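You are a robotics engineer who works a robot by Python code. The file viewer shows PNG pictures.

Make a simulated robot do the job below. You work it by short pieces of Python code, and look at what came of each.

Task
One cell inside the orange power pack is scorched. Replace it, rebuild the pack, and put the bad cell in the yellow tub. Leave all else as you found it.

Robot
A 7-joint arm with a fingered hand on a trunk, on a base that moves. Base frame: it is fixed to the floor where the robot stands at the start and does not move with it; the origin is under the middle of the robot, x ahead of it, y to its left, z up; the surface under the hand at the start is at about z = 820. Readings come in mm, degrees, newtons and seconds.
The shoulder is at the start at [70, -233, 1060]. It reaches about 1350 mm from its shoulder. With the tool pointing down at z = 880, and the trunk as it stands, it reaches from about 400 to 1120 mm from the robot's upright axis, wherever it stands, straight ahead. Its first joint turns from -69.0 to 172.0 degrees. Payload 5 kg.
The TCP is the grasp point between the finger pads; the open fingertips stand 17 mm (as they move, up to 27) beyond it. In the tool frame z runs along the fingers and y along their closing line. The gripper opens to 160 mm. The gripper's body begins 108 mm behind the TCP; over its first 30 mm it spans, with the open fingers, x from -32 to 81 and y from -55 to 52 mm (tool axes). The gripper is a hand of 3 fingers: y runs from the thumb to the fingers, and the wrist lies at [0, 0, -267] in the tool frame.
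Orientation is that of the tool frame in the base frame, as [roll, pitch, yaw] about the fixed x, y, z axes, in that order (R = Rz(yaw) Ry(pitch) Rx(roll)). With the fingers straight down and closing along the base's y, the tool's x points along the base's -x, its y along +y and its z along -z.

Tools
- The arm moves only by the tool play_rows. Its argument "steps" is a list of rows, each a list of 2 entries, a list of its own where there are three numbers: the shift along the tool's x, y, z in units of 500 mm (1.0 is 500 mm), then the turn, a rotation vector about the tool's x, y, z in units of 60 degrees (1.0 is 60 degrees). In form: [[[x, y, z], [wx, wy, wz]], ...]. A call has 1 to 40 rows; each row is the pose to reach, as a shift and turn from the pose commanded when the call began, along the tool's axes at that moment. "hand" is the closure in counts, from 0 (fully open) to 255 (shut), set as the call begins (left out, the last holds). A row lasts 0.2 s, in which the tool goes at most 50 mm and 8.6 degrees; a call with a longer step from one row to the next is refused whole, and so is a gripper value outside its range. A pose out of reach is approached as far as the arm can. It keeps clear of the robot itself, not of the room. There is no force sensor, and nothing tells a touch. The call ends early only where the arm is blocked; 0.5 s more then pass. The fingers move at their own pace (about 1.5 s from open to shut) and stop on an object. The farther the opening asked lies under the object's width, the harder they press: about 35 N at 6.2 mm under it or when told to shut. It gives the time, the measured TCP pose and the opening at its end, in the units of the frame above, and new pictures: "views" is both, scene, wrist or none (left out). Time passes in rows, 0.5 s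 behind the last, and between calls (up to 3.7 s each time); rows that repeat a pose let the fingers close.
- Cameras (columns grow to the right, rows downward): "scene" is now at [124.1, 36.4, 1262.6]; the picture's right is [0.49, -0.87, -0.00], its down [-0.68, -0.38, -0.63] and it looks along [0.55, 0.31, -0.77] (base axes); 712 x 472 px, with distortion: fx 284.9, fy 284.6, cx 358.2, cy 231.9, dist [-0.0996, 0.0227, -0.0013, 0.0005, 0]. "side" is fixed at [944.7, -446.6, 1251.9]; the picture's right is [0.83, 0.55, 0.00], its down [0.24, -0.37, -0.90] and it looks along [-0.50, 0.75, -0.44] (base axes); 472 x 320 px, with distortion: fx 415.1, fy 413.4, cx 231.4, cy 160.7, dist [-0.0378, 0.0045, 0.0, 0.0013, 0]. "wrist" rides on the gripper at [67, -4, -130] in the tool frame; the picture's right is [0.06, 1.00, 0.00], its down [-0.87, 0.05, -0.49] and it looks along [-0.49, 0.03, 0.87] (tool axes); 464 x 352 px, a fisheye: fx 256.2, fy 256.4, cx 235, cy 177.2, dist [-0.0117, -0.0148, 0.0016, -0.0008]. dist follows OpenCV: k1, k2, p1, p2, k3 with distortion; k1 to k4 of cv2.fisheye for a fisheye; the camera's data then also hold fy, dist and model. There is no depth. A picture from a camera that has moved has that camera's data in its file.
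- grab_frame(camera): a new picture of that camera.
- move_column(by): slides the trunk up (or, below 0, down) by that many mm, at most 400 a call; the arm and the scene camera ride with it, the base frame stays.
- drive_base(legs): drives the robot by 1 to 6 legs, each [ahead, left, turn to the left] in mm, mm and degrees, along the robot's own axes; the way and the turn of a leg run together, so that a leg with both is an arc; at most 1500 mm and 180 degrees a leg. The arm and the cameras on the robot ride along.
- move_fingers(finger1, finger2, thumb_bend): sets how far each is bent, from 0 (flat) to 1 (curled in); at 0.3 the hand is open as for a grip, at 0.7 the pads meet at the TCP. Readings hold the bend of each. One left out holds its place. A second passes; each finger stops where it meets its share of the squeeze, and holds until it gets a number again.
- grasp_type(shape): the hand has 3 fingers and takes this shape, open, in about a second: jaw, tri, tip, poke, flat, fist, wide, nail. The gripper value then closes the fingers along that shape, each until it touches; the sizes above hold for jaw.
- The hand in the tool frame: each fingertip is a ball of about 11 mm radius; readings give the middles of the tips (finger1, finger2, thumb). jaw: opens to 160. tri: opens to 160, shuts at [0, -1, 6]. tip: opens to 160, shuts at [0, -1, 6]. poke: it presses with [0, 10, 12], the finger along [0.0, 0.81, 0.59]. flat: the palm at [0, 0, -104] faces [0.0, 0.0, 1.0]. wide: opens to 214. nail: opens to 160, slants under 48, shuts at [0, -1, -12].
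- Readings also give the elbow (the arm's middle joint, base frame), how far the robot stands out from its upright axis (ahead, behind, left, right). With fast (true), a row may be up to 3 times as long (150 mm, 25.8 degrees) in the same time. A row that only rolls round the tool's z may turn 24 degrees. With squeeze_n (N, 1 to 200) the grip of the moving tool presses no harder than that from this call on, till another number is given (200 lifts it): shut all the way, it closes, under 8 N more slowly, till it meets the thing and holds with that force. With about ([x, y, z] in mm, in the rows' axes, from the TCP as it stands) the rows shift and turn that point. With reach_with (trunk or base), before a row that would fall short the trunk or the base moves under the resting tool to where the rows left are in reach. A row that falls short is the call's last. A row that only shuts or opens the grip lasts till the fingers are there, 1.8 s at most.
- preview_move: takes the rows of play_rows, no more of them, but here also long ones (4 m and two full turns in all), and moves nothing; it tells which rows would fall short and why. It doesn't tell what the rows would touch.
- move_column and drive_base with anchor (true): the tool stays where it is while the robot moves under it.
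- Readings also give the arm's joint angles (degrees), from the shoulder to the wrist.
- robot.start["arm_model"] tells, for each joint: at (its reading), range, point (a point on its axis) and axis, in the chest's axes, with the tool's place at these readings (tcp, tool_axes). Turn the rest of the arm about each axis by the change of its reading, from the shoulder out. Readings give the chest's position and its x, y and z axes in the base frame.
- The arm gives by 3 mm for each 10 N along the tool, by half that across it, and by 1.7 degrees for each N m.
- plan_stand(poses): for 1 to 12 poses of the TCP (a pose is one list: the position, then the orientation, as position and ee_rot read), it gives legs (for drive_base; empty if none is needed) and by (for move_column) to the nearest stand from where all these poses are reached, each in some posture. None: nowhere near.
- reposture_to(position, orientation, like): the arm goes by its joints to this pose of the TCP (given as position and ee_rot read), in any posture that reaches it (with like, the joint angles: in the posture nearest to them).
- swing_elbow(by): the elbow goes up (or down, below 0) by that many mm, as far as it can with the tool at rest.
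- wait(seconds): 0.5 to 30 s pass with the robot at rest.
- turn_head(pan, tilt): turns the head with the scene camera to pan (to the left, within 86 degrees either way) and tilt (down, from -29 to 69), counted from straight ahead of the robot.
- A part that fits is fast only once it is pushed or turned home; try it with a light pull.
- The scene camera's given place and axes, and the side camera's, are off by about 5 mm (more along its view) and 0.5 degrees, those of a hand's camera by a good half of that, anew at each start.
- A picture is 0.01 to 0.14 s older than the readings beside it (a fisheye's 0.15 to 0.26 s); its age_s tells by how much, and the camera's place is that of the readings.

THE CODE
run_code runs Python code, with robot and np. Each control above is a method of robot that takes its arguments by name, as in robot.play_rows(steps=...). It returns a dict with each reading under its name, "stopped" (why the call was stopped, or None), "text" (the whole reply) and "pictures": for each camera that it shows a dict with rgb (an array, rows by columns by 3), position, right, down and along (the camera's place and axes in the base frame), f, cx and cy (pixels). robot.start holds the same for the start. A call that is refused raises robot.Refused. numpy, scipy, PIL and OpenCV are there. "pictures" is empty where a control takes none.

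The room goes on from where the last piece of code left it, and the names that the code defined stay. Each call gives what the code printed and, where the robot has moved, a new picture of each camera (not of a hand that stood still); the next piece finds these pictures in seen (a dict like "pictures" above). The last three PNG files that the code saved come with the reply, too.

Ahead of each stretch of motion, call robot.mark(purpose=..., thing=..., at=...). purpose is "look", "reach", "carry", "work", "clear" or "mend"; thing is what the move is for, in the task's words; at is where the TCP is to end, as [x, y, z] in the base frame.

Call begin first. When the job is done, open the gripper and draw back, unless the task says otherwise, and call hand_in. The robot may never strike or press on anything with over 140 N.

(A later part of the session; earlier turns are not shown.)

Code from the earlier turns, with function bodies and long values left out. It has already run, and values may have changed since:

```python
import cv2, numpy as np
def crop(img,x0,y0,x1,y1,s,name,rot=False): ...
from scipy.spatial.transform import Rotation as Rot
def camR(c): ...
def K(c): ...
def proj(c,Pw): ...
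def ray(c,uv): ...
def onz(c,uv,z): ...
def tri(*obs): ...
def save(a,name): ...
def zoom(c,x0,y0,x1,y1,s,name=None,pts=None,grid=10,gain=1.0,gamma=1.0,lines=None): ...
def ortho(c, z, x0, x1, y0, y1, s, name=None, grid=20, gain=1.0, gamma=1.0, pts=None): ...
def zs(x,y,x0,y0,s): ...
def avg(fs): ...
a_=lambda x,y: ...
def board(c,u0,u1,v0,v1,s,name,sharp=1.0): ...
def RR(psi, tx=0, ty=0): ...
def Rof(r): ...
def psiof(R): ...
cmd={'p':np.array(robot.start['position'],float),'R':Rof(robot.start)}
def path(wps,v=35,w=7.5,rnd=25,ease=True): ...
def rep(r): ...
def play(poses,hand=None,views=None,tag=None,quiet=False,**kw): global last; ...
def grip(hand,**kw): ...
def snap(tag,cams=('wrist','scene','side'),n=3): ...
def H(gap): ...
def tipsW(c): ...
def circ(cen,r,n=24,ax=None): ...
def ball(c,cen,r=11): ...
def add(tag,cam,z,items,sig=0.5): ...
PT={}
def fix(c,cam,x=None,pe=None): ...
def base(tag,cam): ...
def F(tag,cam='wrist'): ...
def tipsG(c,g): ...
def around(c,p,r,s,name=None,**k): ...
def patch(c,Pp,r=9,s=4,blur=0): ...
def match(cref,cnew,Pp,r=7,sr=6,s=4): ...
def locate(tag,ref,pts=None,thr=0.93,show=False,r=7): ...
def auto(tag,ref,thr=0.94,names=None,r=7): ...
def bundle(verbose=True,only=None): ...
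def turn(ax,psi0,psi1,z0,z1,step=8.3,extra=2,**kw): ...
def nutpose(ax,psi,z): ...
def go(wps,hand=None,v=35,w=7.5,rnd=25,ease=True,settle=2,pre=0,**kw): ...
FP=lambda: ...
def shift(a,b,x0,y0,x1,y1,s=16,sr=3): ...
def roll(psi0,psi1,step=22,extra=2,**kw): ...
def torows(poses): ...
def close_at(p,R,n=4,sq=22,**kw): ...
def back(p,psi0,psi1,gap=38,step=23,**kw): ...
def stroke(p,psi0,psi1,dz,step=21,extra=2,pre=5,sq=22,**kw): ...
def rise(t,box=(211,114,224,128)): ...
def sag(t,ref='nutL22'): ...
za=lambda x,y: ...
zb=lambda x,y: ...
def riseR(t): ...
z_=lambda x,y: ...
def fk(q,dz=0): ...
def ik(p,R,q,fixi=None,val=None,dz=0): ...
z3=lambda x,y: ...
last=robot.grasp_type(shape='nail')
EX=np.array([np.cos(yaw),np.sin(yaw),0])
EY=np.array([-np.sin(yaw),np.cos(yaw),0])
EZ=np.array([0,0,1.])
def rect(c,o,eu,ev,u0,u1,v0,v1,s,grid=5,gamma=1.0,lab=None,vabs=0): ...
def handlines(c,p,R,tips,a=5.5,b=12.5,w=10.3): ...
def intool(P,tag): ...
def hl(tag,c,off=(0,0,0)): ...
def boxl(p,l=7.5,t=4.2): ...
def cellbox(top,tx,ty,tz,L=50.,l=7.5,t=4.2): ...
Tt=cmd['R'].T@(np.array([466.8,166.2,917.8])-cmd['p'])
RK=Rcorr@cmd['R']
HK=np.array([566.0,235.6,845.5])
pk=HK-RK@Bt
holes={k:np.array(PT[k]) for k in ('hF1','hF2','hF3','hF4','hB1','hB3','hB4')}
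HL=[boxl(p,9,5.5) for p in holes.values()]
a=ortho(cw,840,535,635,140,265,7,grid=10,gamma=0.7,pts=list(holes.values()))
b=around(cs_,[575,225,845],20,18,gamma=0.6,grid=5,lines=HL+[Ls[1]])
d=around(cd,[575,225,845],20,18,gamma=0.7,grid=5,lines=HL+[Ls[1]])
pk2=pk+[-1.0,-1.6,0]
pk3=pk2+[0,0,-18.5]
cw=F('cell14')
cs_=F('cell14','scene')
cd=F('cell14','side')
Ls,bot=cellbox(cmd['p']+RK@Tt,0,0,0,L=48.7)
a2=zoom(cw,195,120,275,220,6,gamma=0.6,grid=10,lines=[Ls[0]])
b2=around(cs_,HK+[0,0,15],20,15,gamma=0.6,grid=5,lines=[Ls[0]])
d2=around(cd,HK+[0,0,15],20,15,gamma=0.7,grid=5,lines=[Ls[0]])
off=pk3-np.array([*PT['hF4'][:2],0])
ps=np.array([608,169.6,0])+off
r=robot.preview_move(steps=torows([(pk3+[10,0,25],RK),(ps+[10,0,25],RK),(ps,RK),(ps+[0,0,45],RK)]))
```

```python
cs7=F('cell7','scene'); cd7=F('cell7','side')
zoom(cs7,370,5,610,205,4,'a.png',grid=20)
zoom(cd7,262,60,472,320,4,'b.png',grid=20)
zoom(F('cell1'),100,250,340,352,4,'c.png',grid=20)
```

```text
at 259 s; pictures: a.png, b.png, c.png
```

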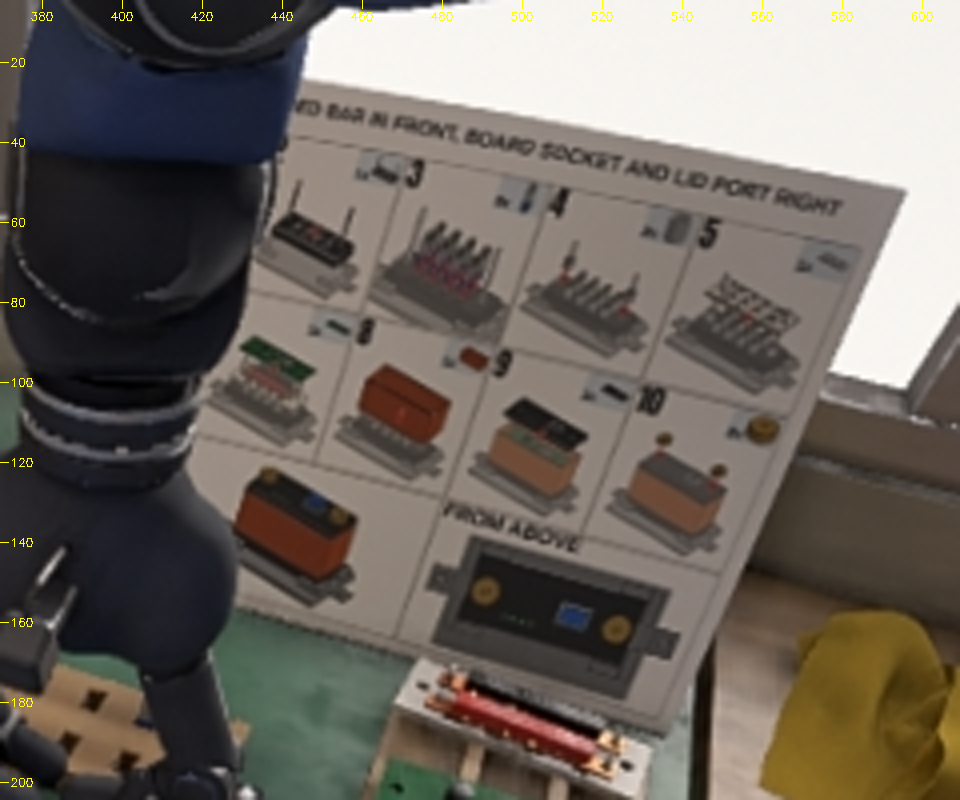

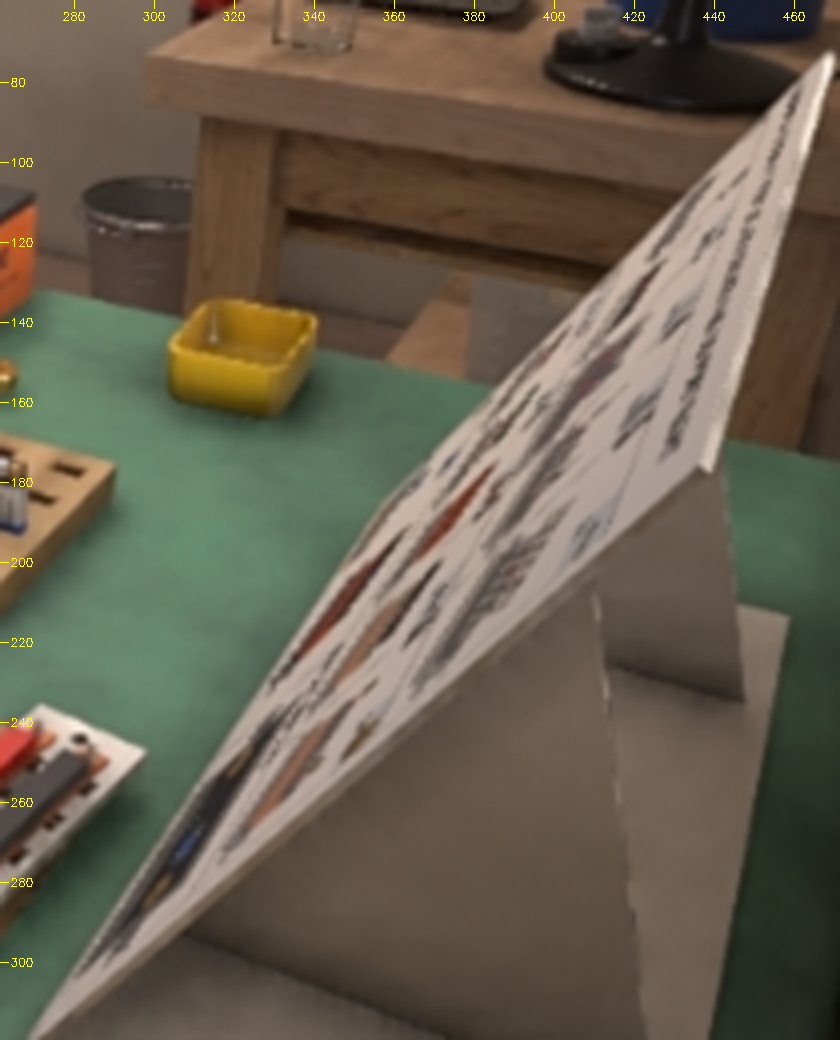

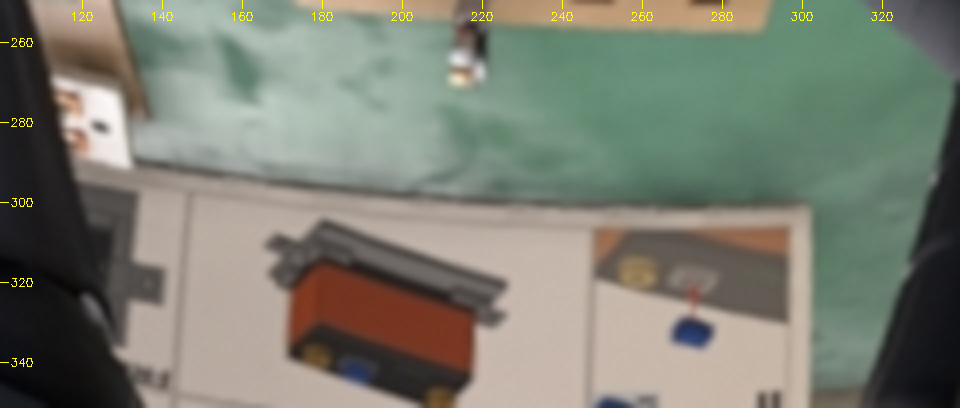

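```python
TR,e=tri((cs7,np.array([595.5,51.7])),(cd7,np.array([437.5,177.]))); print('TR',TR,e)
TLc,e=tri((F('cell9','scene'),np.array([405.5,19.5])),(cd7,np.array([468.,73.]))); print('TL',TLc,e)
BL,e=tri((F('cell1'),np.array([301.5,301.])),(cd7,np.array([357.,185.]))); print('BL',BL,e)
BR,e=tri((cs7,np.array([536.5,189.])),(cd7,np.array([265.,321.]))); print('BR',BR,e)
Q=np.array([TR,TLc,BL,BR]); cen=Q.mean(0); n=np.linalg.svd(Q-cen)[2][2]; n*=np.sign(-n[0]); print(n,(Q-cen)@n)
for p_ in (pk3,ps,ps+[8,0,25]):
    wv=p_+RK@np.array([0,0,-267.]); print(wv.round(),'dist',((wv-cen)@n).round(1))
BOARD=(cen,n)
print(tri((F('cell14','side'),np.array([379.,92.])),(F('cell14','scene'),np.array([403.,62.]))))
```

```text
TR [ 918.5  -94.3 1083.1] [[0.0, -0.4], [-0.5, 0.8]]
TL [ 894.3  323.7 1084.1] [[-0.0, -0.3], [-0.2, 0.4]]
BL [745.4 315.3 827.6] [[0.7, 1.1], [-0.6, 0.9]]
BR [ 764.8 -100.5  824.9] [[-0.5, -0.9], [-1.5, 1.1]]
[-0.86048801 -0.04725769  0.50727418] [-0.78358818  0.79378021 -0.79841654  0.78822451]
[ 772.  262. 1045.] dist 89.2
[ 815.  196. 1045.] dist 55.0
[ 823.  196. 1070.] dist 60.8
(array([ 768. ,  272.3, 1036.9]), [[-1.5, 3.1], [-0.3, -2.8]])
at 259 s; pictures: none, as the robot has not moved
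```

```python
tipsL=np.array([[15.0,11.5,-10.9],[-15,11.5,-11.8],[0,-11.3,-12.7]])
PB_=np.c_[EX,EY,EZ]
def rel(p,R,top):
    K=np.array(top)+7.75*EX
    return (PB_.T@((p+tipsL@R.T)-K).T).T.round(1)
print('present',rel(pk3,RK,pk3+RK@Tt))
RS=Rot.from_rotvec(np.radians(-4.9)*EY).as_matrix()@RK   # less lean
print(np.degrees(np.arccos(-RS[2,2])),RS[:,2])
S_top=np.array([608.5,168.6,875.5])
r0=rel(pk3,RK,pk3+RK@Tt); r1=rel(S_top,RS,S_top)
dx=(r0[2,0]-1.4)-r1[2,0]; dz=(r0[0,2]-1.3)-r1[0,2]; dy=(r0[0,1]+r0[2,1])/2-(r1[0,1]+r1[2,1])/2
offS=dx*EX+dy*EY+dz*EZ; pS=S_top+offS
print(offS,rel(pS,RS,S_top), ((pS+RS@np.array([0,0,-267.])-cen)@n))
robot.mark(purpose="clear",thing="scorched cell",at=(pk3+[6,0,24]).round(1).tolist())
go([(pk3+[3,0,10],RK,6),(pk3+[8,-6,25],RK,14)],hand=H(11),pre=3,rnd=6,settle=0,tag='relK')
robot.mark(purpose="reach",thing="spare cell",at=pS.round(1).tolist())
preS=pS+[3,0,9]
go([(pS+[5,14,27],RS,20),(preS,RS,8)],rnd=14,settle=4,tag='overS')
w_,s_,d_=snap('sp1')
cw=F('sp1'); cs_=F('sp1','scene'); cd=F('sp1','side')
Ls,bot=cellbox(S_top,0,0,0,L=35)
a=zoom(cw,195,110,275,210,6,gamma=0.6,grid=10,lines=Ls); b=around(cs_,S_top-[0,0,10],20,15,gamma=0.6,grid=5,lines=Ls); d=around(cd,S_top-[0,0,10],20,15,gamma=0.7,grid=5,lines=Ls)
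a2=zoom(cw,195,110,275,210,6,gamma=0.6,grid=10); b2=around(cs_,S_top-[0,0,10],20,15,gamma=0.6,grid=5); d2=around(cd,S_top-[0,0,10],20,15,gamma=0.7,grid=5)
save(np.vstack([np.hstack([a,b,d]),np.hstack([a2,b2,d2])]),'a.png')
```

```text
present [[ -0.5  12.8   9.2]
 [ 20.1  10.7 -12.5]
 [ 10.8 -10.8   1.4]]
43.52985021782128 [-0.68126587 -0.10113914 -0.72501565]
[ 8.50605285  0.13987459 -9.2       ] [[ -2.6  12.8   7.9]
 [ 19.9  10.8 -12. ]
 [  9.4 -10.8   1.1]] 76.64116788780011
t 261.8 pos [579.8, 227.7, 893.9] psi -86.9 err [-2.3 -0.5  1.3] [ 0.19 -0.01 -0.11] gap 10.9 tips [[15.4, 15.5, -11.0], [-16.2, 16.3, -11.4], [-1.0, -17.2, -12.7]] J [123.9, -16.0, -131.0, 76.7, -65.6, 90.3, 76.9]  
t 264.1 pos [620.1, 169.6, 877.8] psi -87.5 err [0.1 0.9 2.5] [-0.1  -0.22 -0.22] gap 10.9 tips [[15.4, 15.5, -11.0], [-16.2, 16.3, -11.4], [-1.0, -17.2, -12.7]] J [124.1, -11.6, -133.0, 79.6, -65.0, 83.7, 75.5]
at 264 s; pictures: scene, wrist, side, a.png
```

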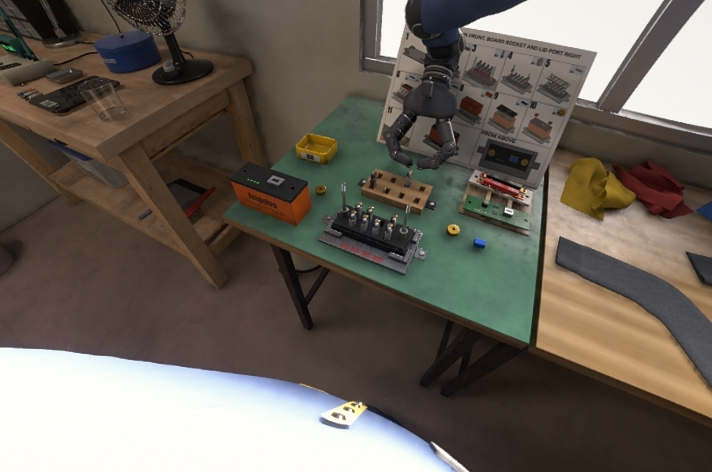

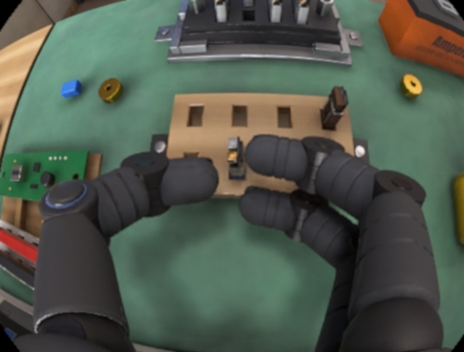

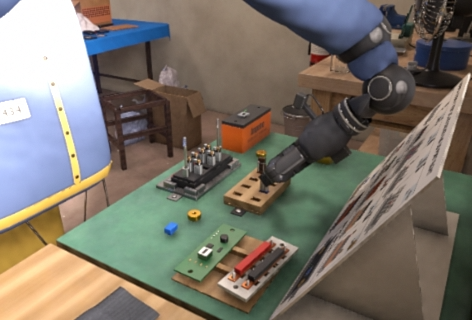

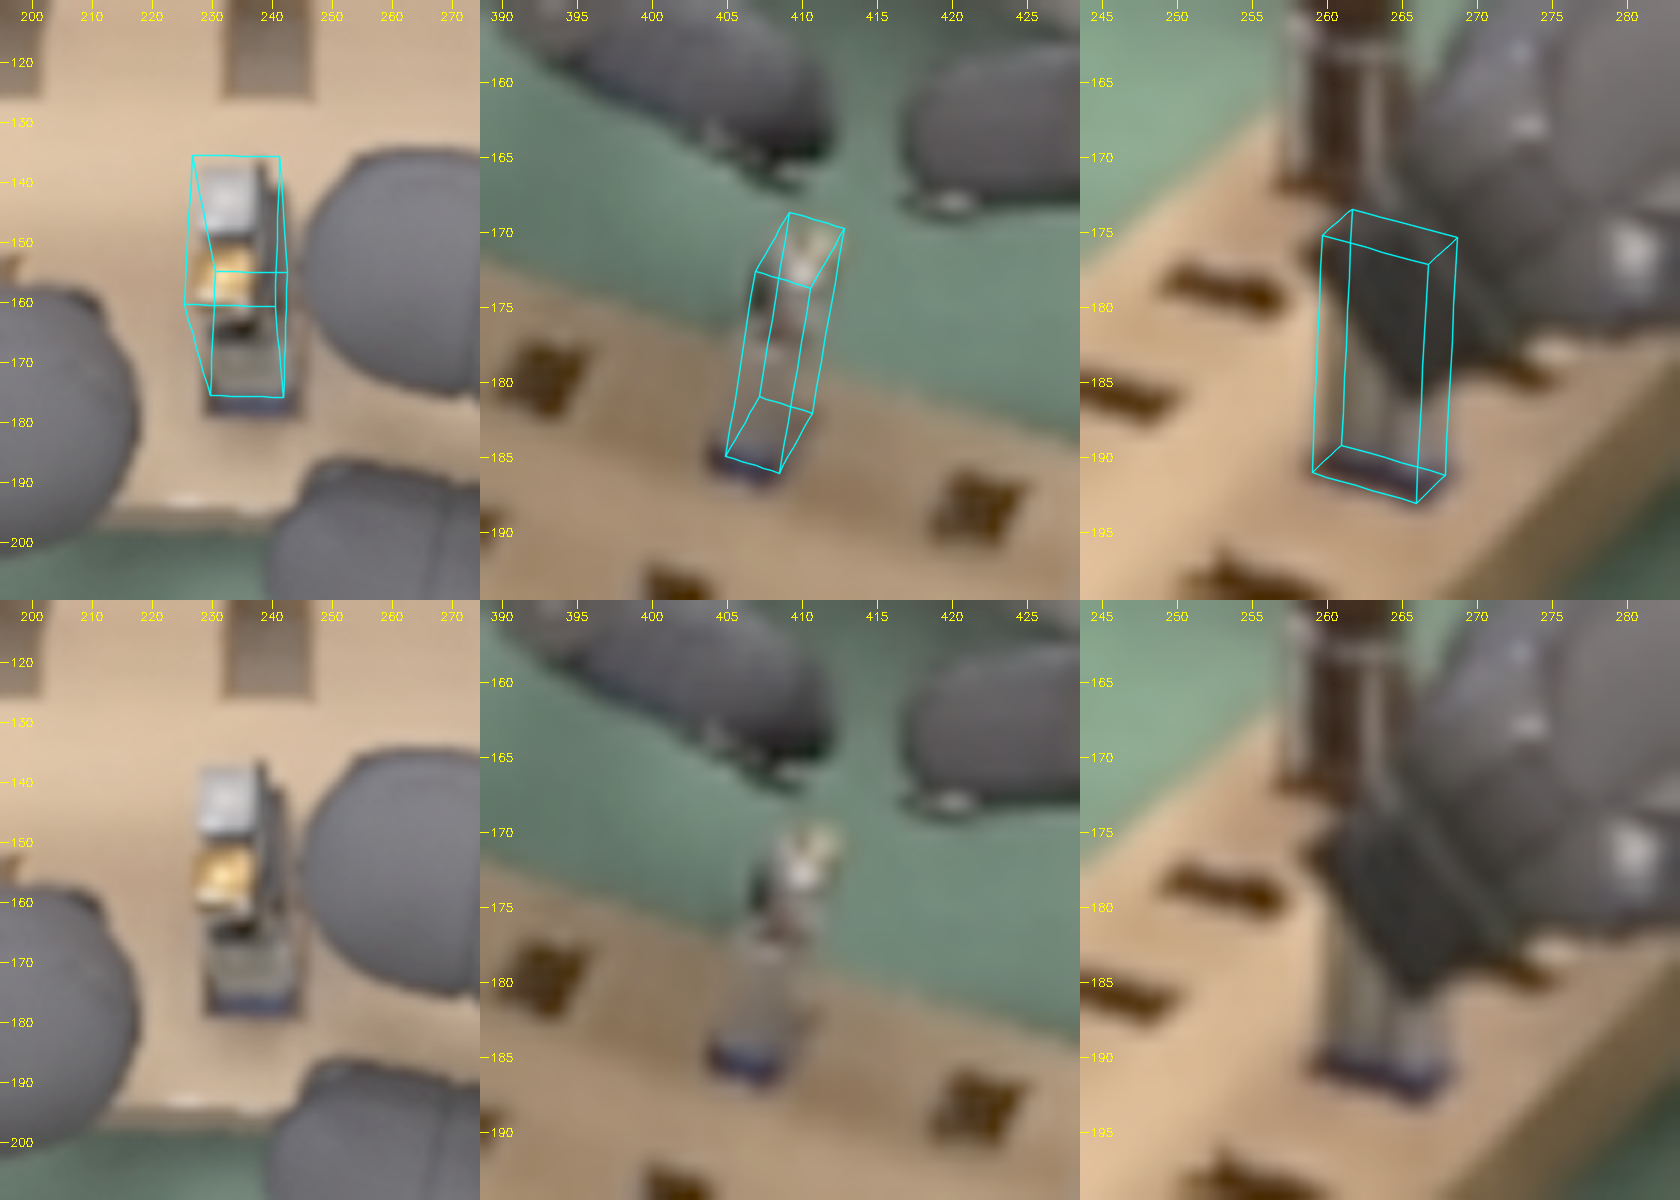

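```python
pS2=pS+0.3*EX+0.55*EY+[0,0,-0.4]
go([(pS2,RS,4)],settle=3,tag='downS')
w_,s_,d_=snap('sp2')
cw=F('sp2'); cs_=F('sp2','scene'); cd=F('sp2','side')
Ls,bot=cellbox(S_top+0.3*EX+0.55*EY,0,0,0,L=35)
a=zoom(cw,195,110,275,210,6,gamma=0.6,grid=10,lines=Ls[:1]); b=around(cs_,S_top-[0,0,0],20,15,gamma=0.6,grid=5)
b1=around(F('cell14','scene'),[565,234,875.5],20,15,gamma=0.6,grid=5); b2=around(cs_,[565,234,875.5],20,15,gamma=0.6,grid=5)
a1=zoom(F('cell14'),195,110,275,210,6,gamma=0.6,grid=10)
save(np.vstack([np.hstack([a,b,b2]),np.hstack([a1,b1,b1*0])]),'a.png')
```

```text
t 265.4 pos [615.1, 168.6, 868.0] psi -87.5 err [-2.2 -0.7  2.1] [-0.1  -0.22 -0.22] gap 10.9 tips [[15.4, 15.5, -11.0], [-16.2, 16.3, -11.4], [-1.0, -17.2, -12.7]] J [123.0, -11.0, -131.9, 80.0, -65.3, 82.2, 76.1]
at 265 s; pictures: scene, wrist, side, a.png
```

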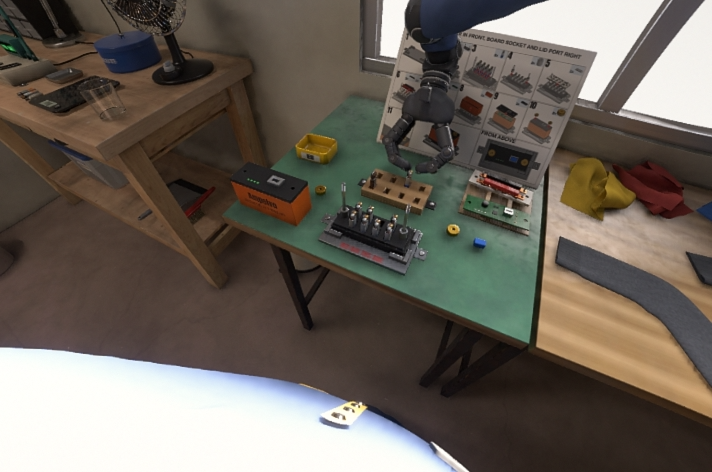

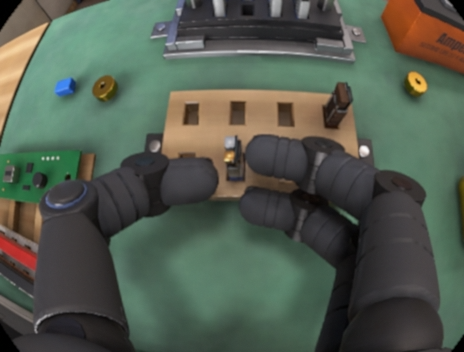

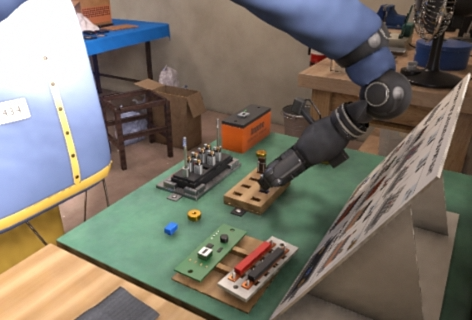

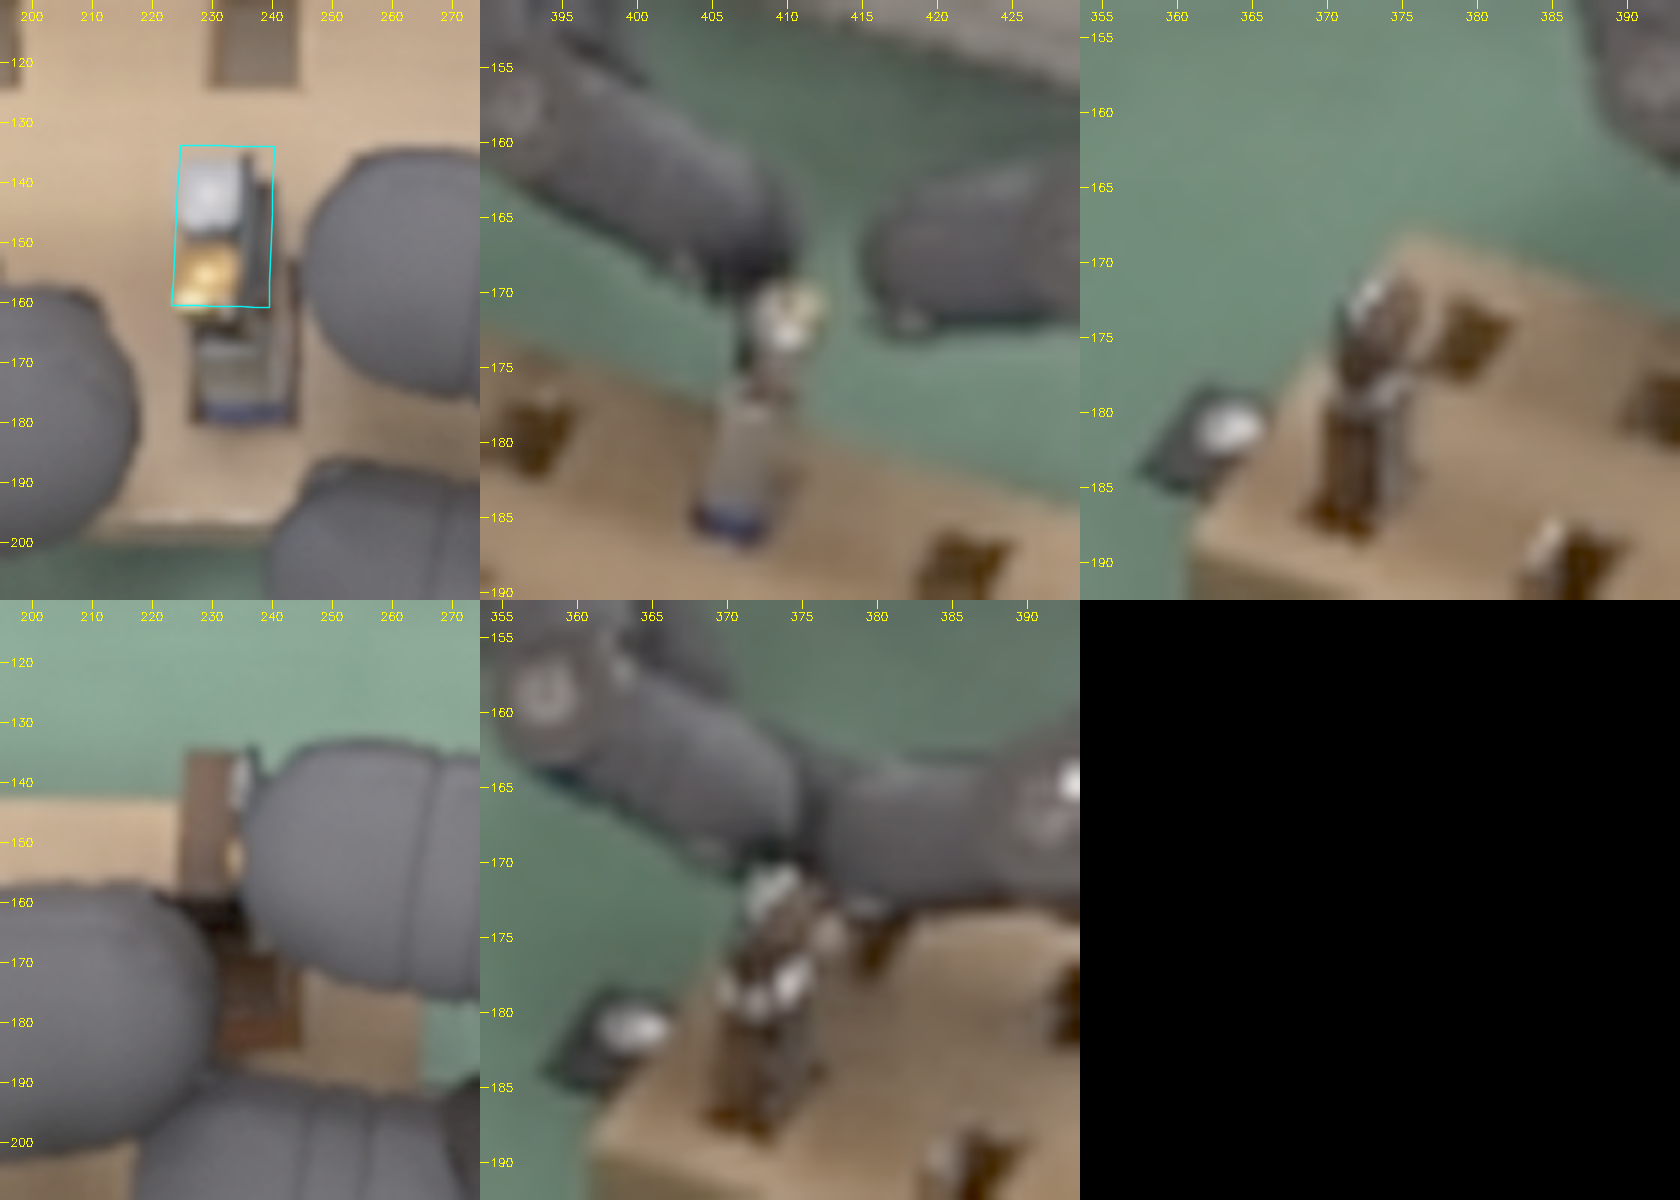

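```python
pS3=pS2+[0,-0.2,-0.5]
close_at(pS3,RS,n=6,sq=6,tag='gripS')
w_,s_,d_=snap('sp3')
cw=F('sp3'); cs_=F('sp3','scene')
a=zoom(cw,195,110,275,210,6,gamma=0.6,grid=10,lines=Ls[:1]); b=around(cs_,S_top-[0,0,0],20,15,gamma=0.6,grid=5)
save(np.hstack([a,b]),'a.png'); print(last['bend'])
```

```text
t 267.4 pos [615.2, 168.7, 868.0] psi -87.5 err [-2.1 -0.4  2.6] [-0.1  -0.22 -0.22] gap 0.0 tips [[15.1, 11.7, -11.0], [-14.5, 6.6, -12.5], [0.3, -12.6, -13.1]] J [123.0, -11.0, -131.9, 80.0, -65.3, 82.1, 76.2]  
[0.74, 0.76, 0.85]
at 267 s; pictures: scene, wrist, side, a.png
```

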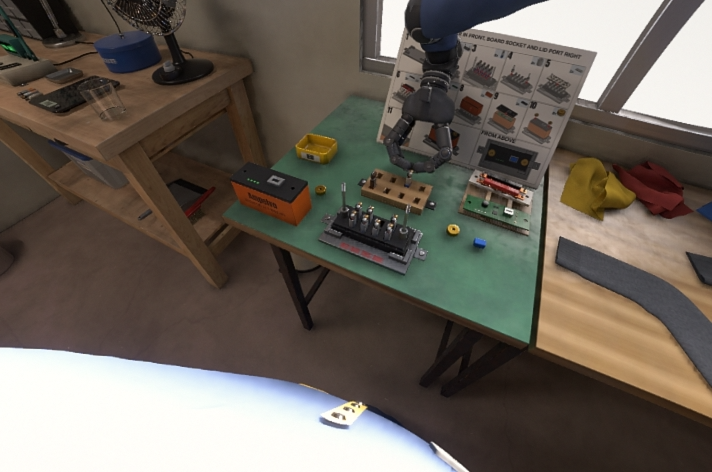

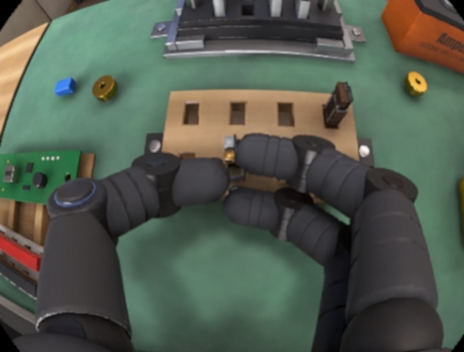

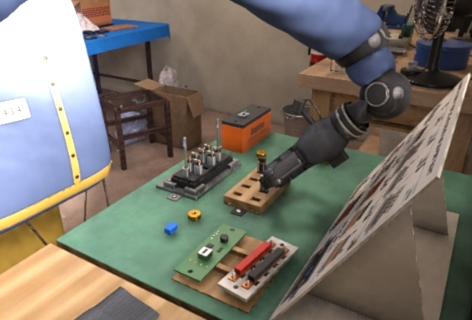

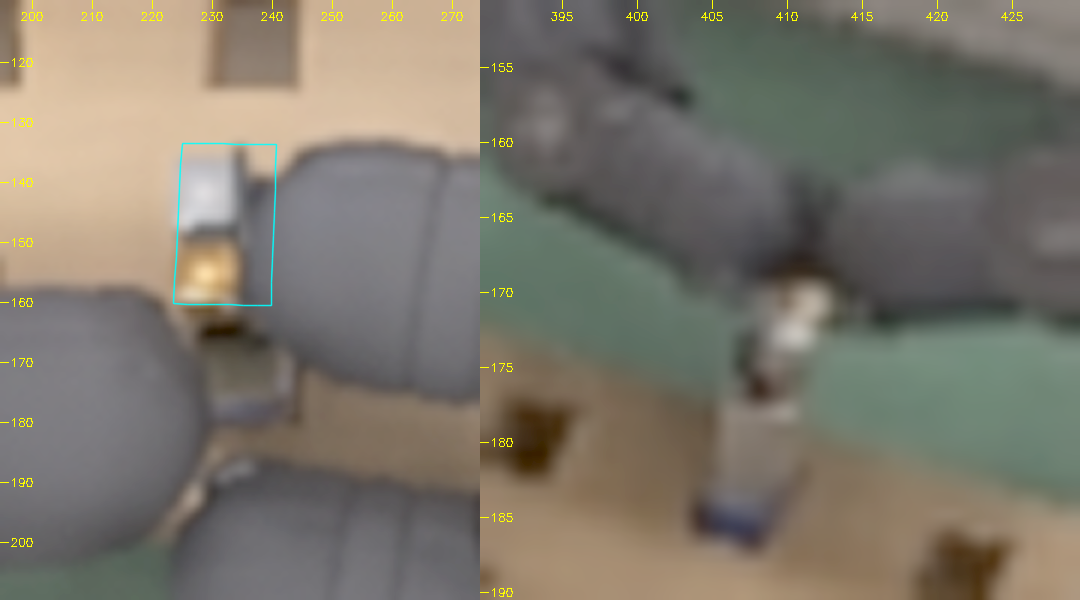

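```python
robot.mark(purpose="carry",thing="spare cell",at=[473.0,166.5,873.0])
pU=pS3+[0,0,22]
go([(pS3+[0,0,8],RS,4),(pU,RS,6)],pre=1,settle=3,squeeze_n=12,tag='upS')
w_,s_,d_=snap('sp4')
cw=F('sp4'); cs_=F('sp4','scene'); cd=F('sp4','side')
top=S_top+0.3*EX+0.55*EY+[0,0,21.5]
Ls,bot=cellbox(top,0,0,0,L=48.7)
a=zoom(cw,195,110,275,210,6,gamma=0.6,grid=10,lines=Ls); b=around(cs_,top-[0,0,20],20,15,gamma=0.6,grid=5,lines=Ls); d=around(cd,top-[0,0,20],20,15,gamma=0.7,grid=5,lines=Ls)
a2=zoom(cw,195,110,275,210,6,gamma=0.6,grid=10); b2=around(cs_,top-[0,0,20],20,15,gamma=0.6,grid=5); d2=around(cd,top-[0,0,20],20,15,gamma=0.7,grid=5)
save(np.vstack([np.hstack([a,b,d]),np.hstack([a2,b2,d2])]),'a.png')
```

```text
t 269.3 pos [617.1, 168.6, 888.4] psi -87.5 err [-0.2 -0.5  1. ] [-0.1  -0.22 -0.22] gap 0.0 tips [[15.1, 11.7, -11.0], [-15.5, 4.4, -13.6], [0.3, -12.6, -13.1]] J [125.2, -11.6, -132.9, 79.9, -65.3, 84.5, 75.2]
at 269 s; pictures: scene, wrist, side, a.png
```

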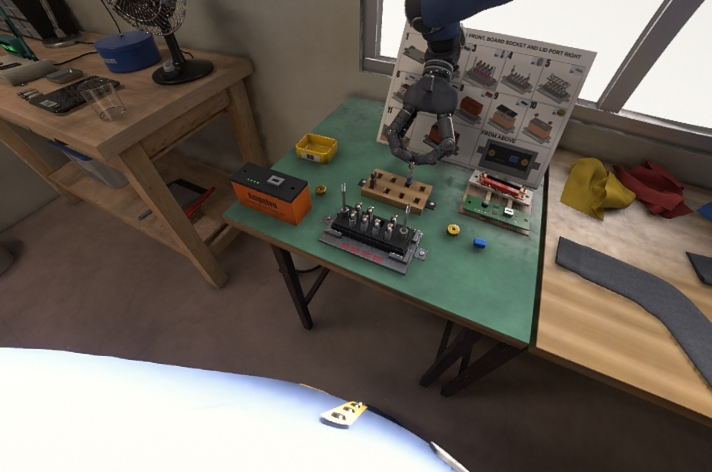

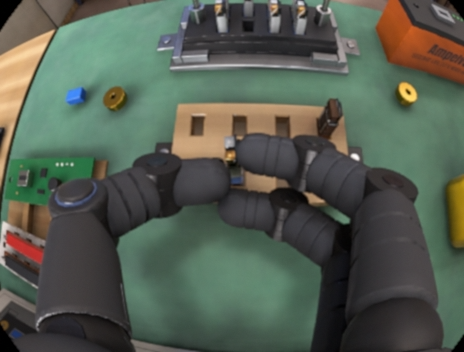

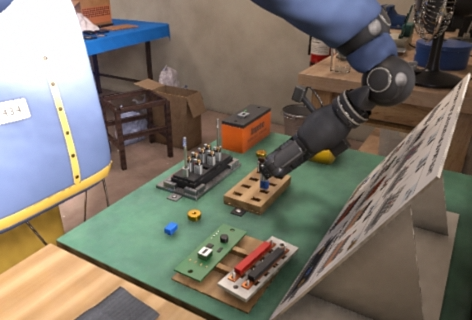

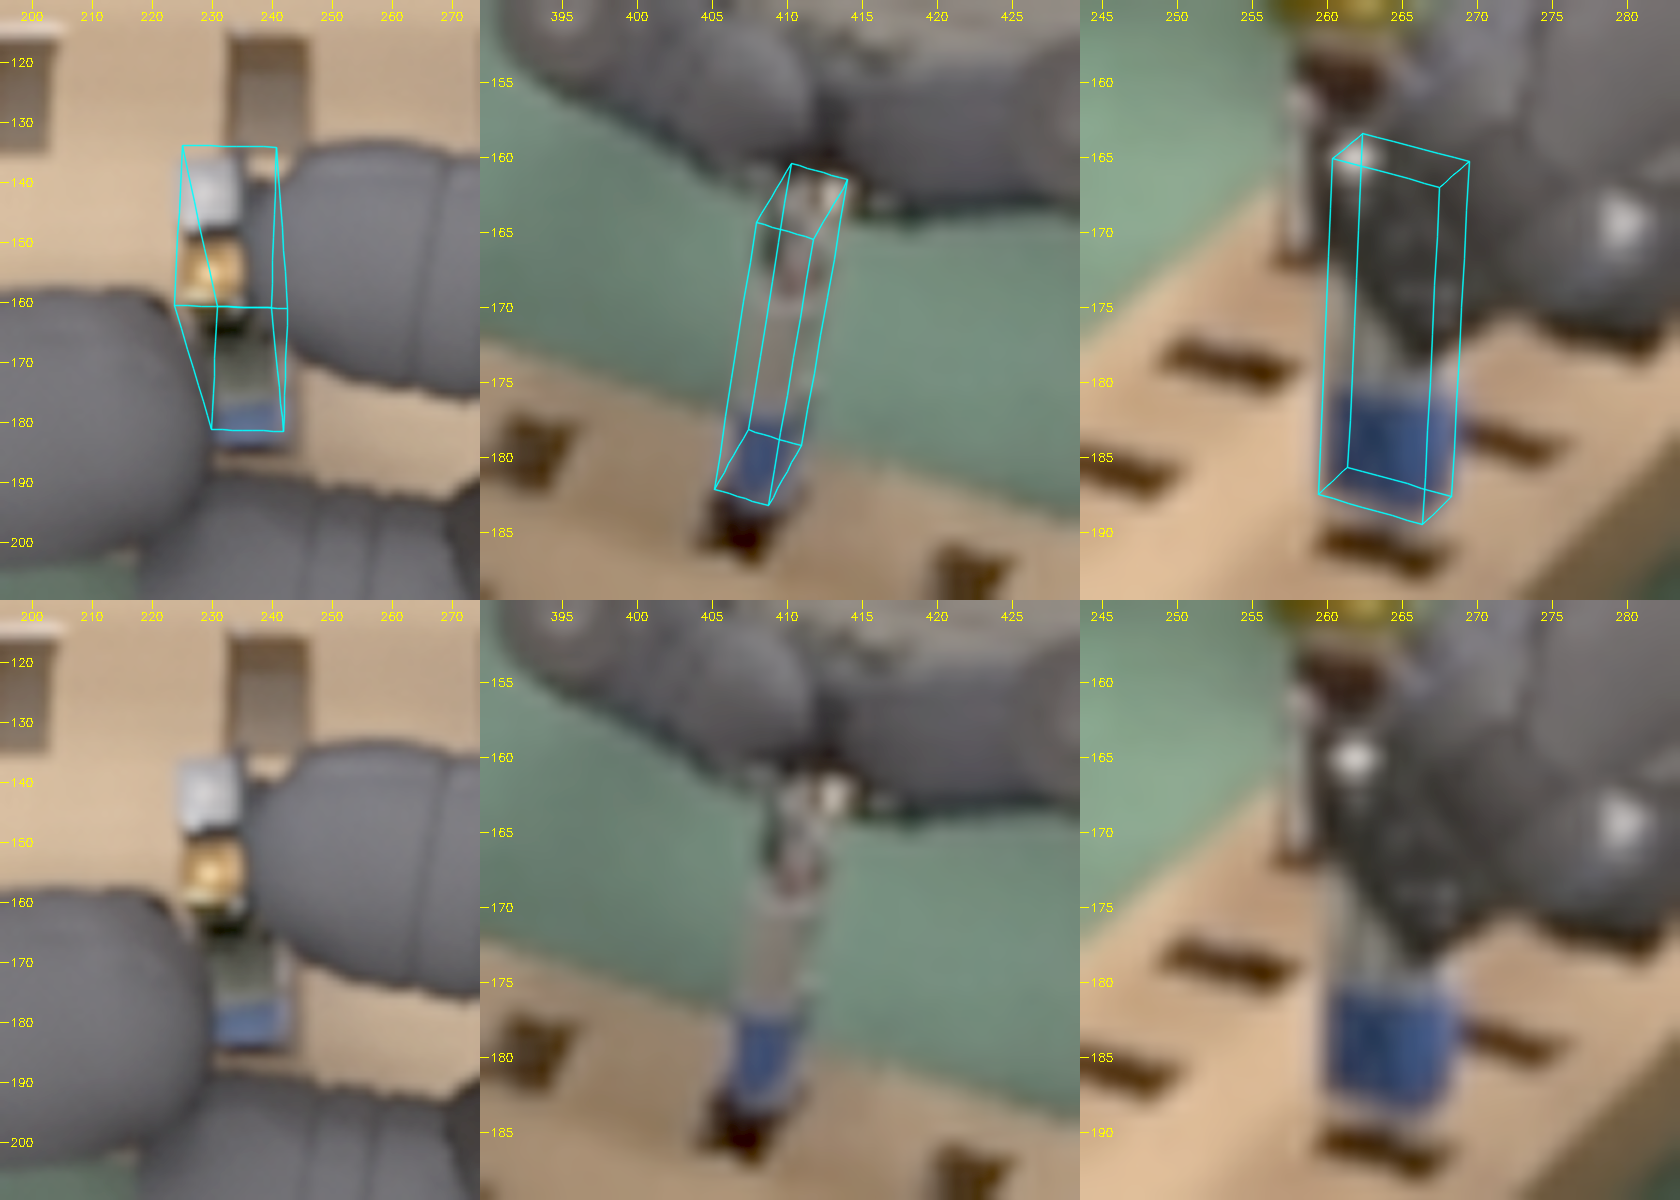

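```python
Bs=RS.T@(np.array([609.2,169.1,848.3])-pU); Ts=RS.T@(np.array([608.8,169.0,897.0])-pU)
RS2=Rot.from_euler('z',-4.3,degrees=True).as_matrix()@RS
PK=np.array([466.3,166.2,858.5])
pH=PK-RS2@Bs
print(pH)
go([(pU+[-8,0,11],RS,10),(pH+[22,1,3],RS2,22),(pH,RS2,7)],v=22,w=3,rnd=10,settle=4,tag='overP')
w_,s_,d_=snap('sp5')
cw=F('sp5'); cs_=F('sp5','scene'); cd=F('sp5','side')
top=pH+RS2@Ts
Ls,bot=cellbox(top,0,0,0,L=48.7)
a=zoom(cw,180,110,290,210,6,gamma=0.6,grid=10,lines=Ls); b=around(cs_,top-[0,0,30],20,15,gamma=0.6,grid=5,lines=Ls); d=around(cd,top-[0,0,35],20,15,gamma=0.7,grid=5,lines=Ls)
a2=zoom(cw,180,110,290,210,6,gamma=0.6,grid=10); b2=around(cs_,top-[0,0,30],20,15,gamma=0.6,grid=5); d2=around(cd,top-[0,0,35],20,15,gamma=0.7,grid=5)
save(np.vstack([np.hstack([a,b,d]),np.hstack([a2,b2,d2])]),'a.png')
```

```text
[474.3516355  165.60084388 897.6       ]
t 273.3 pos [474.1, 166.9, 898.3] psi -91.2 err [-0.3  1.3  0.7] [-0.25 -0.1   0.32] gap 0.0 tips [[15.4, 9.9, -11.6], [-15.3, 4.0, -14.2], [0.1, -13.1, -10.6]] J [115.0, 4.4, -105.0, 101.2, -68.5, 65.1, 103.4]
at 274 s; pictures: scene, wrist, side, a.png
```

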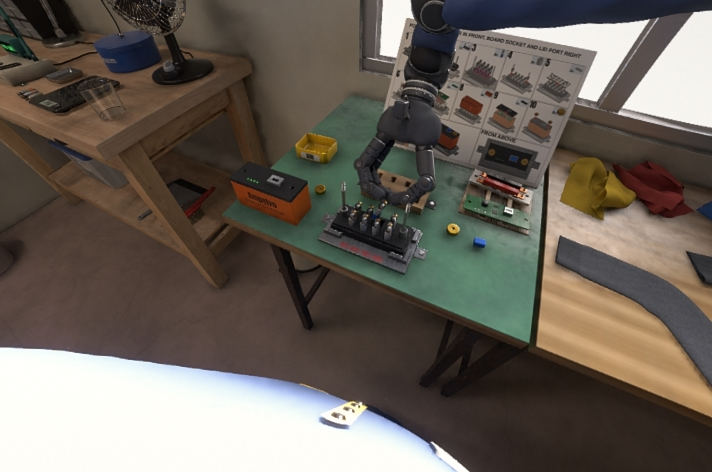

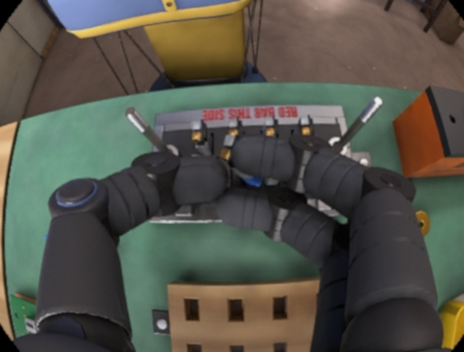

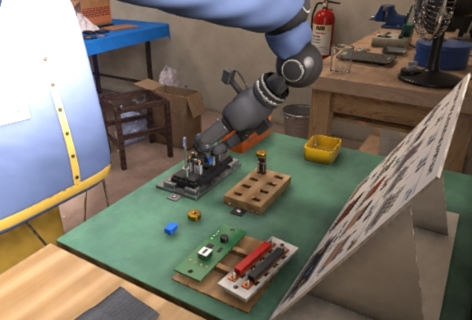

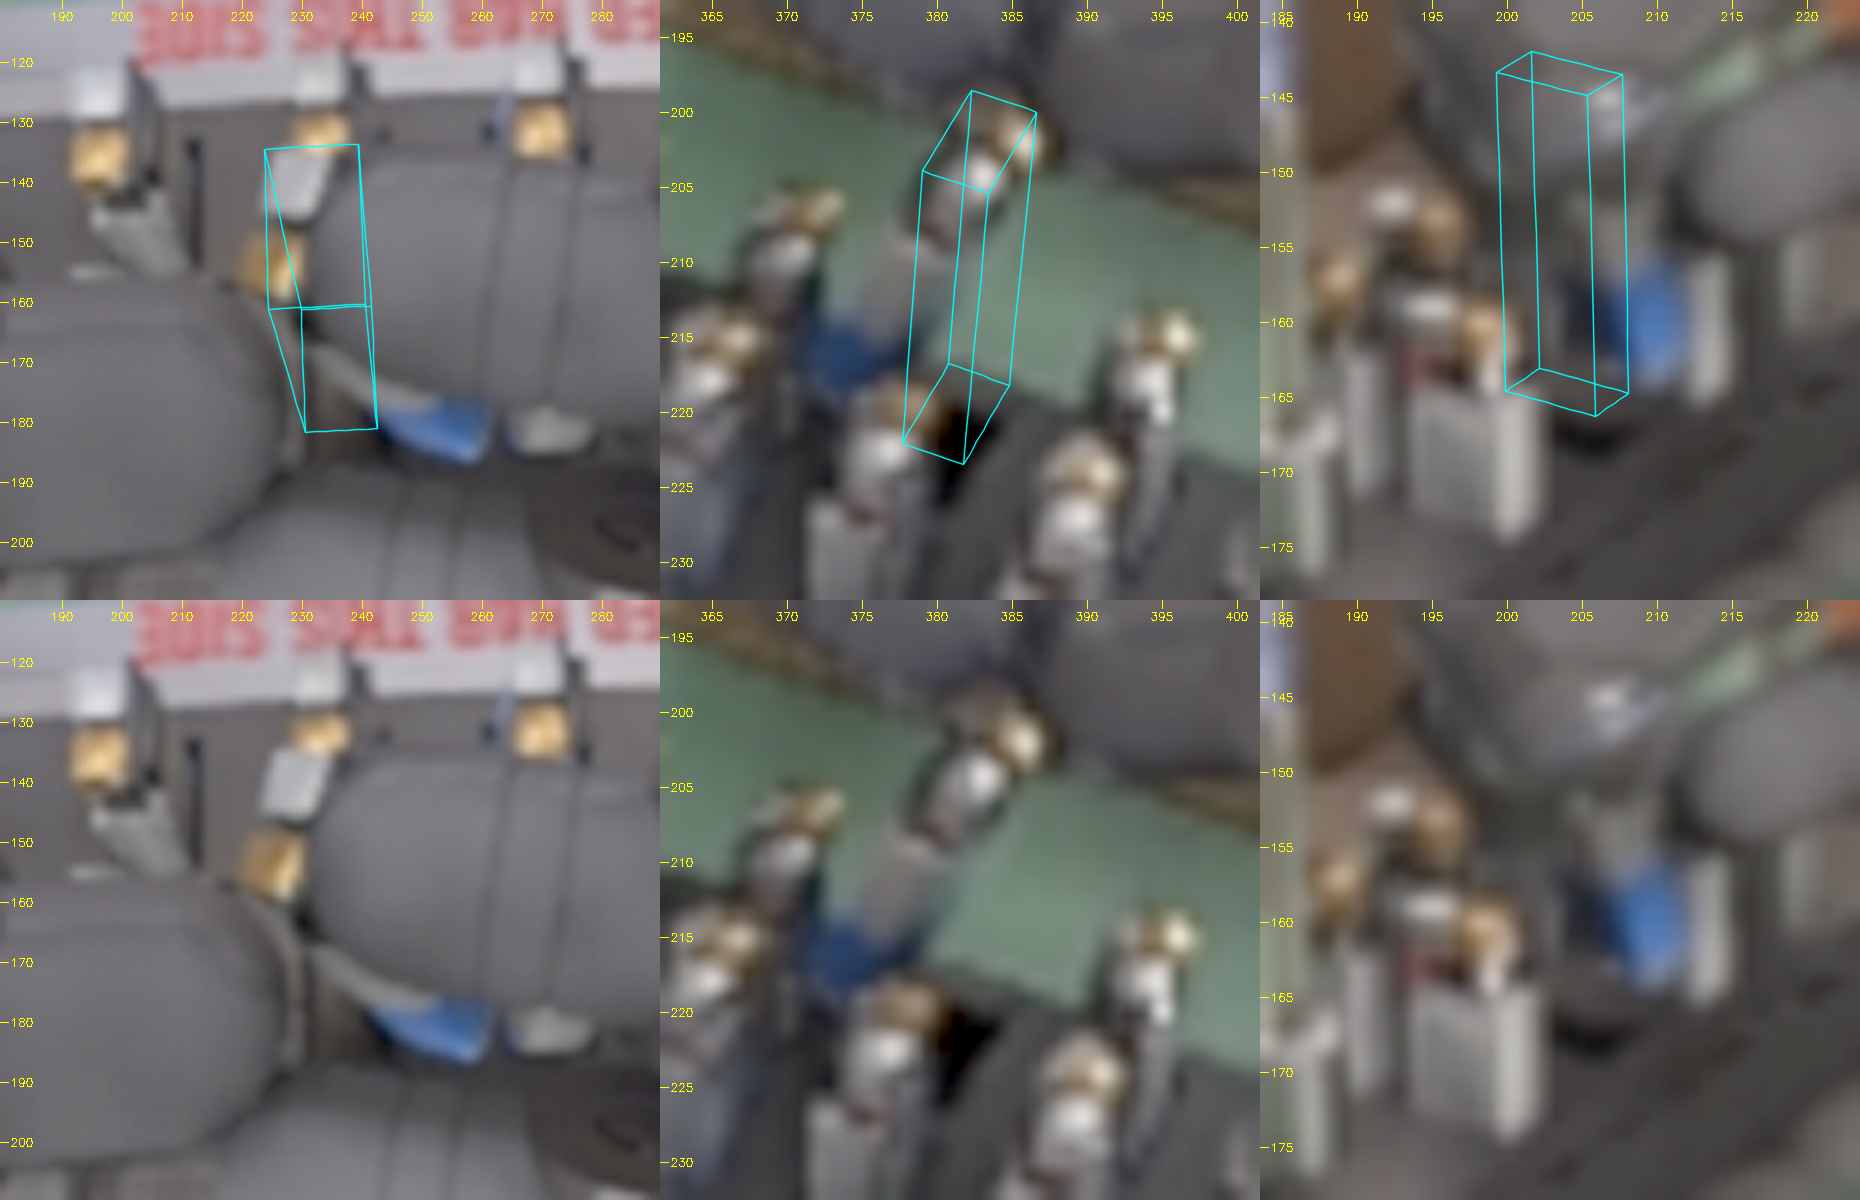

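```python
cw=F('sp5'); cs_=F('sp5','scene'); cd=F('sp5','side')
print('silver',tri((cw,np.array([229.,140.3])),(cs_,np.array([383.,204.3]))))
print('brass',tri((cw,np.array([225.3,153.5])),(cs_,np.array([385.6,201.8]))))
print('ref silver BR / front',tri((cw,np.array([233.5,124.])),(cs_,np.array([376.8,222.3]))),tri((cw,np.array([233.3,132.])),(cs_,np.array([378.3,219.5]))))
print('blue outer face',tri((cw,np.array([253.,181.])),(cd,np.array([209.7,160.2]))))
print('blue outer bottom corner',tri((cw,np.array([257.5,186.])),(cd,np.array([210.3,164.]))))
def show(tag,top,tx,ty,tz,L=48.7,name='a.png',wx=(200,115,280,200)):
    cw=F(tag); cs_=F(tag,'scene'); cd=F(tag,'side'); top=np.array(top,float)
    Ls,bot=cellbox(top,tx,ty,tz,L=L); mid=(top+bot)/2
    a=zoom(cw,*wx,7,gamma=0.6,grid=10,lines=Ls); a=np.vstack([a,np.zeros((600-a.shape[0],a.shape[1],3),np.uint8)])
    b=around(cs_,mid,15,20,gamma=0.6,grid=5,lines=Ls); d=around(cd,mid,15,20,gamma=0.7,grid=5,lines=Ls)
    save(np.hstack([a,b,d]),name); print('bottom',bot.round(1)); return bot
show('sp5',[465.8,165.3,906.2],19,-2,-12)
```

```text
silver (array([461.7, 164.1, 906. ]), [[-0.6, 0.2], [-0.2, -0.0]])
brass (array([469.3, 162.5, 906.3]), [[-0.4, 0.1], [-0.1, -0.0]])
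ref silver BR / front (array([439.7, 164.3, 879.6]), [[-1.0, 0.3], [-0.4, -0.1]]) (array([446. , 164.4, 880.9]), [[-0.9, 0.3], [-0.4, -0.1]])
blue outer face (array([473.9, 177.5, 866.3]), [[-0.9, -1.4], [0.5, 0.1]])
blue outer bottom corner (array([474.3, 180.3, 856.2]), [[-1.6, -2.5], [1.0, 0.2]])
bottom [469.8 180.7 860.2]
at 274 s; pictures: a.png
```

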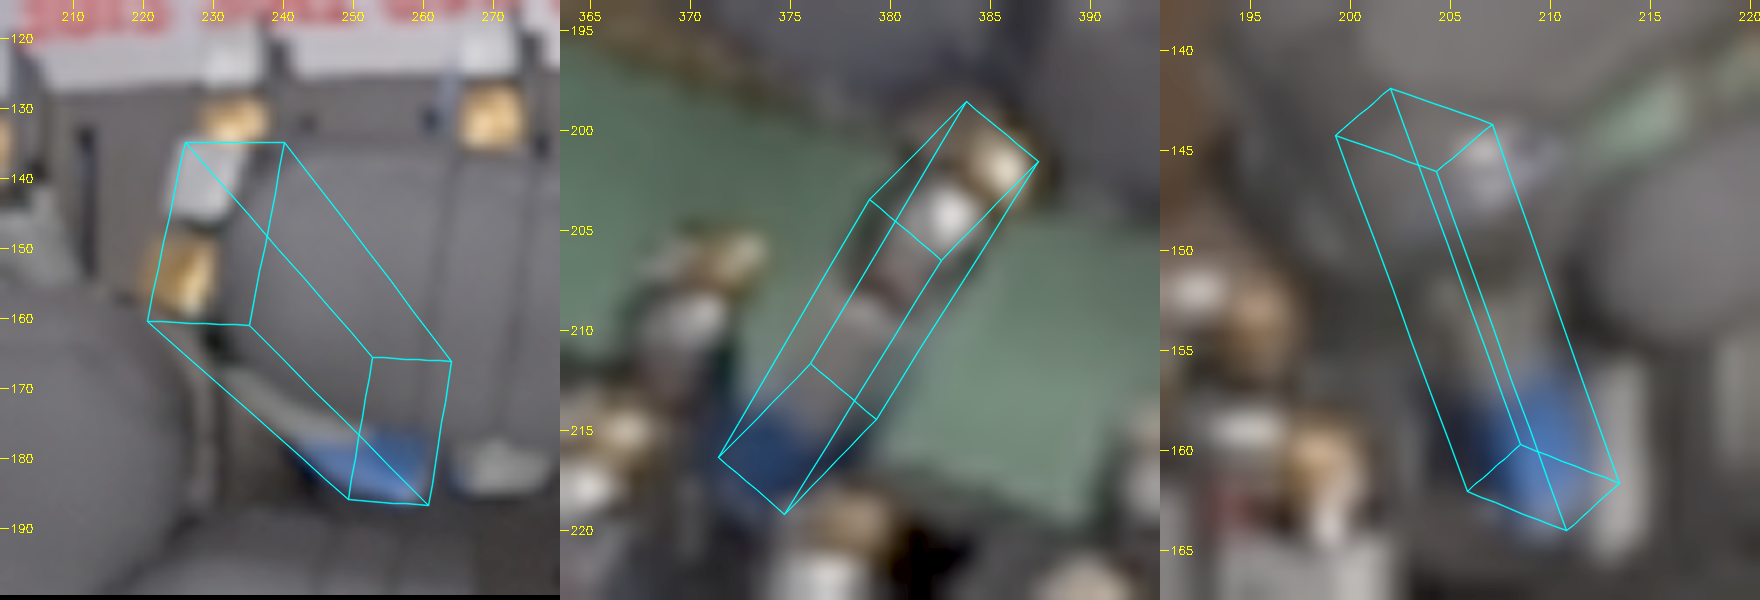

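```python
robot.mark(purpose="mend",thing="spare cell",at=pH.round(1).tolist())
play([(pH,RS2)]*5,squeeze_n=5,tag='ease')
w_,s_,d_=snap('sp6')
show('sp6',[465.8,165.3,906.2],19,-2,-12); print(last['bend'])
```

```text
t 274.7 pos [474.1, 166.8, 898.3] psi -91.2 err [-0.3  1.2  0.7] [-0.25 -0.1   0.32] gap 0.0 tips [[15.2, 11.8, -8.8], [-14.7, 5.8, -14.1], [0.1, -11.0, -12.7]] J [115.0, 4.4, -105.0, 101.2, -68.5, 65.1, 103.5]  
bottom [469.8 180.7 860.2]
[0.73, 0.77, 0.85]
at 275 s; pictures: scene, wrist, side, a.png
```

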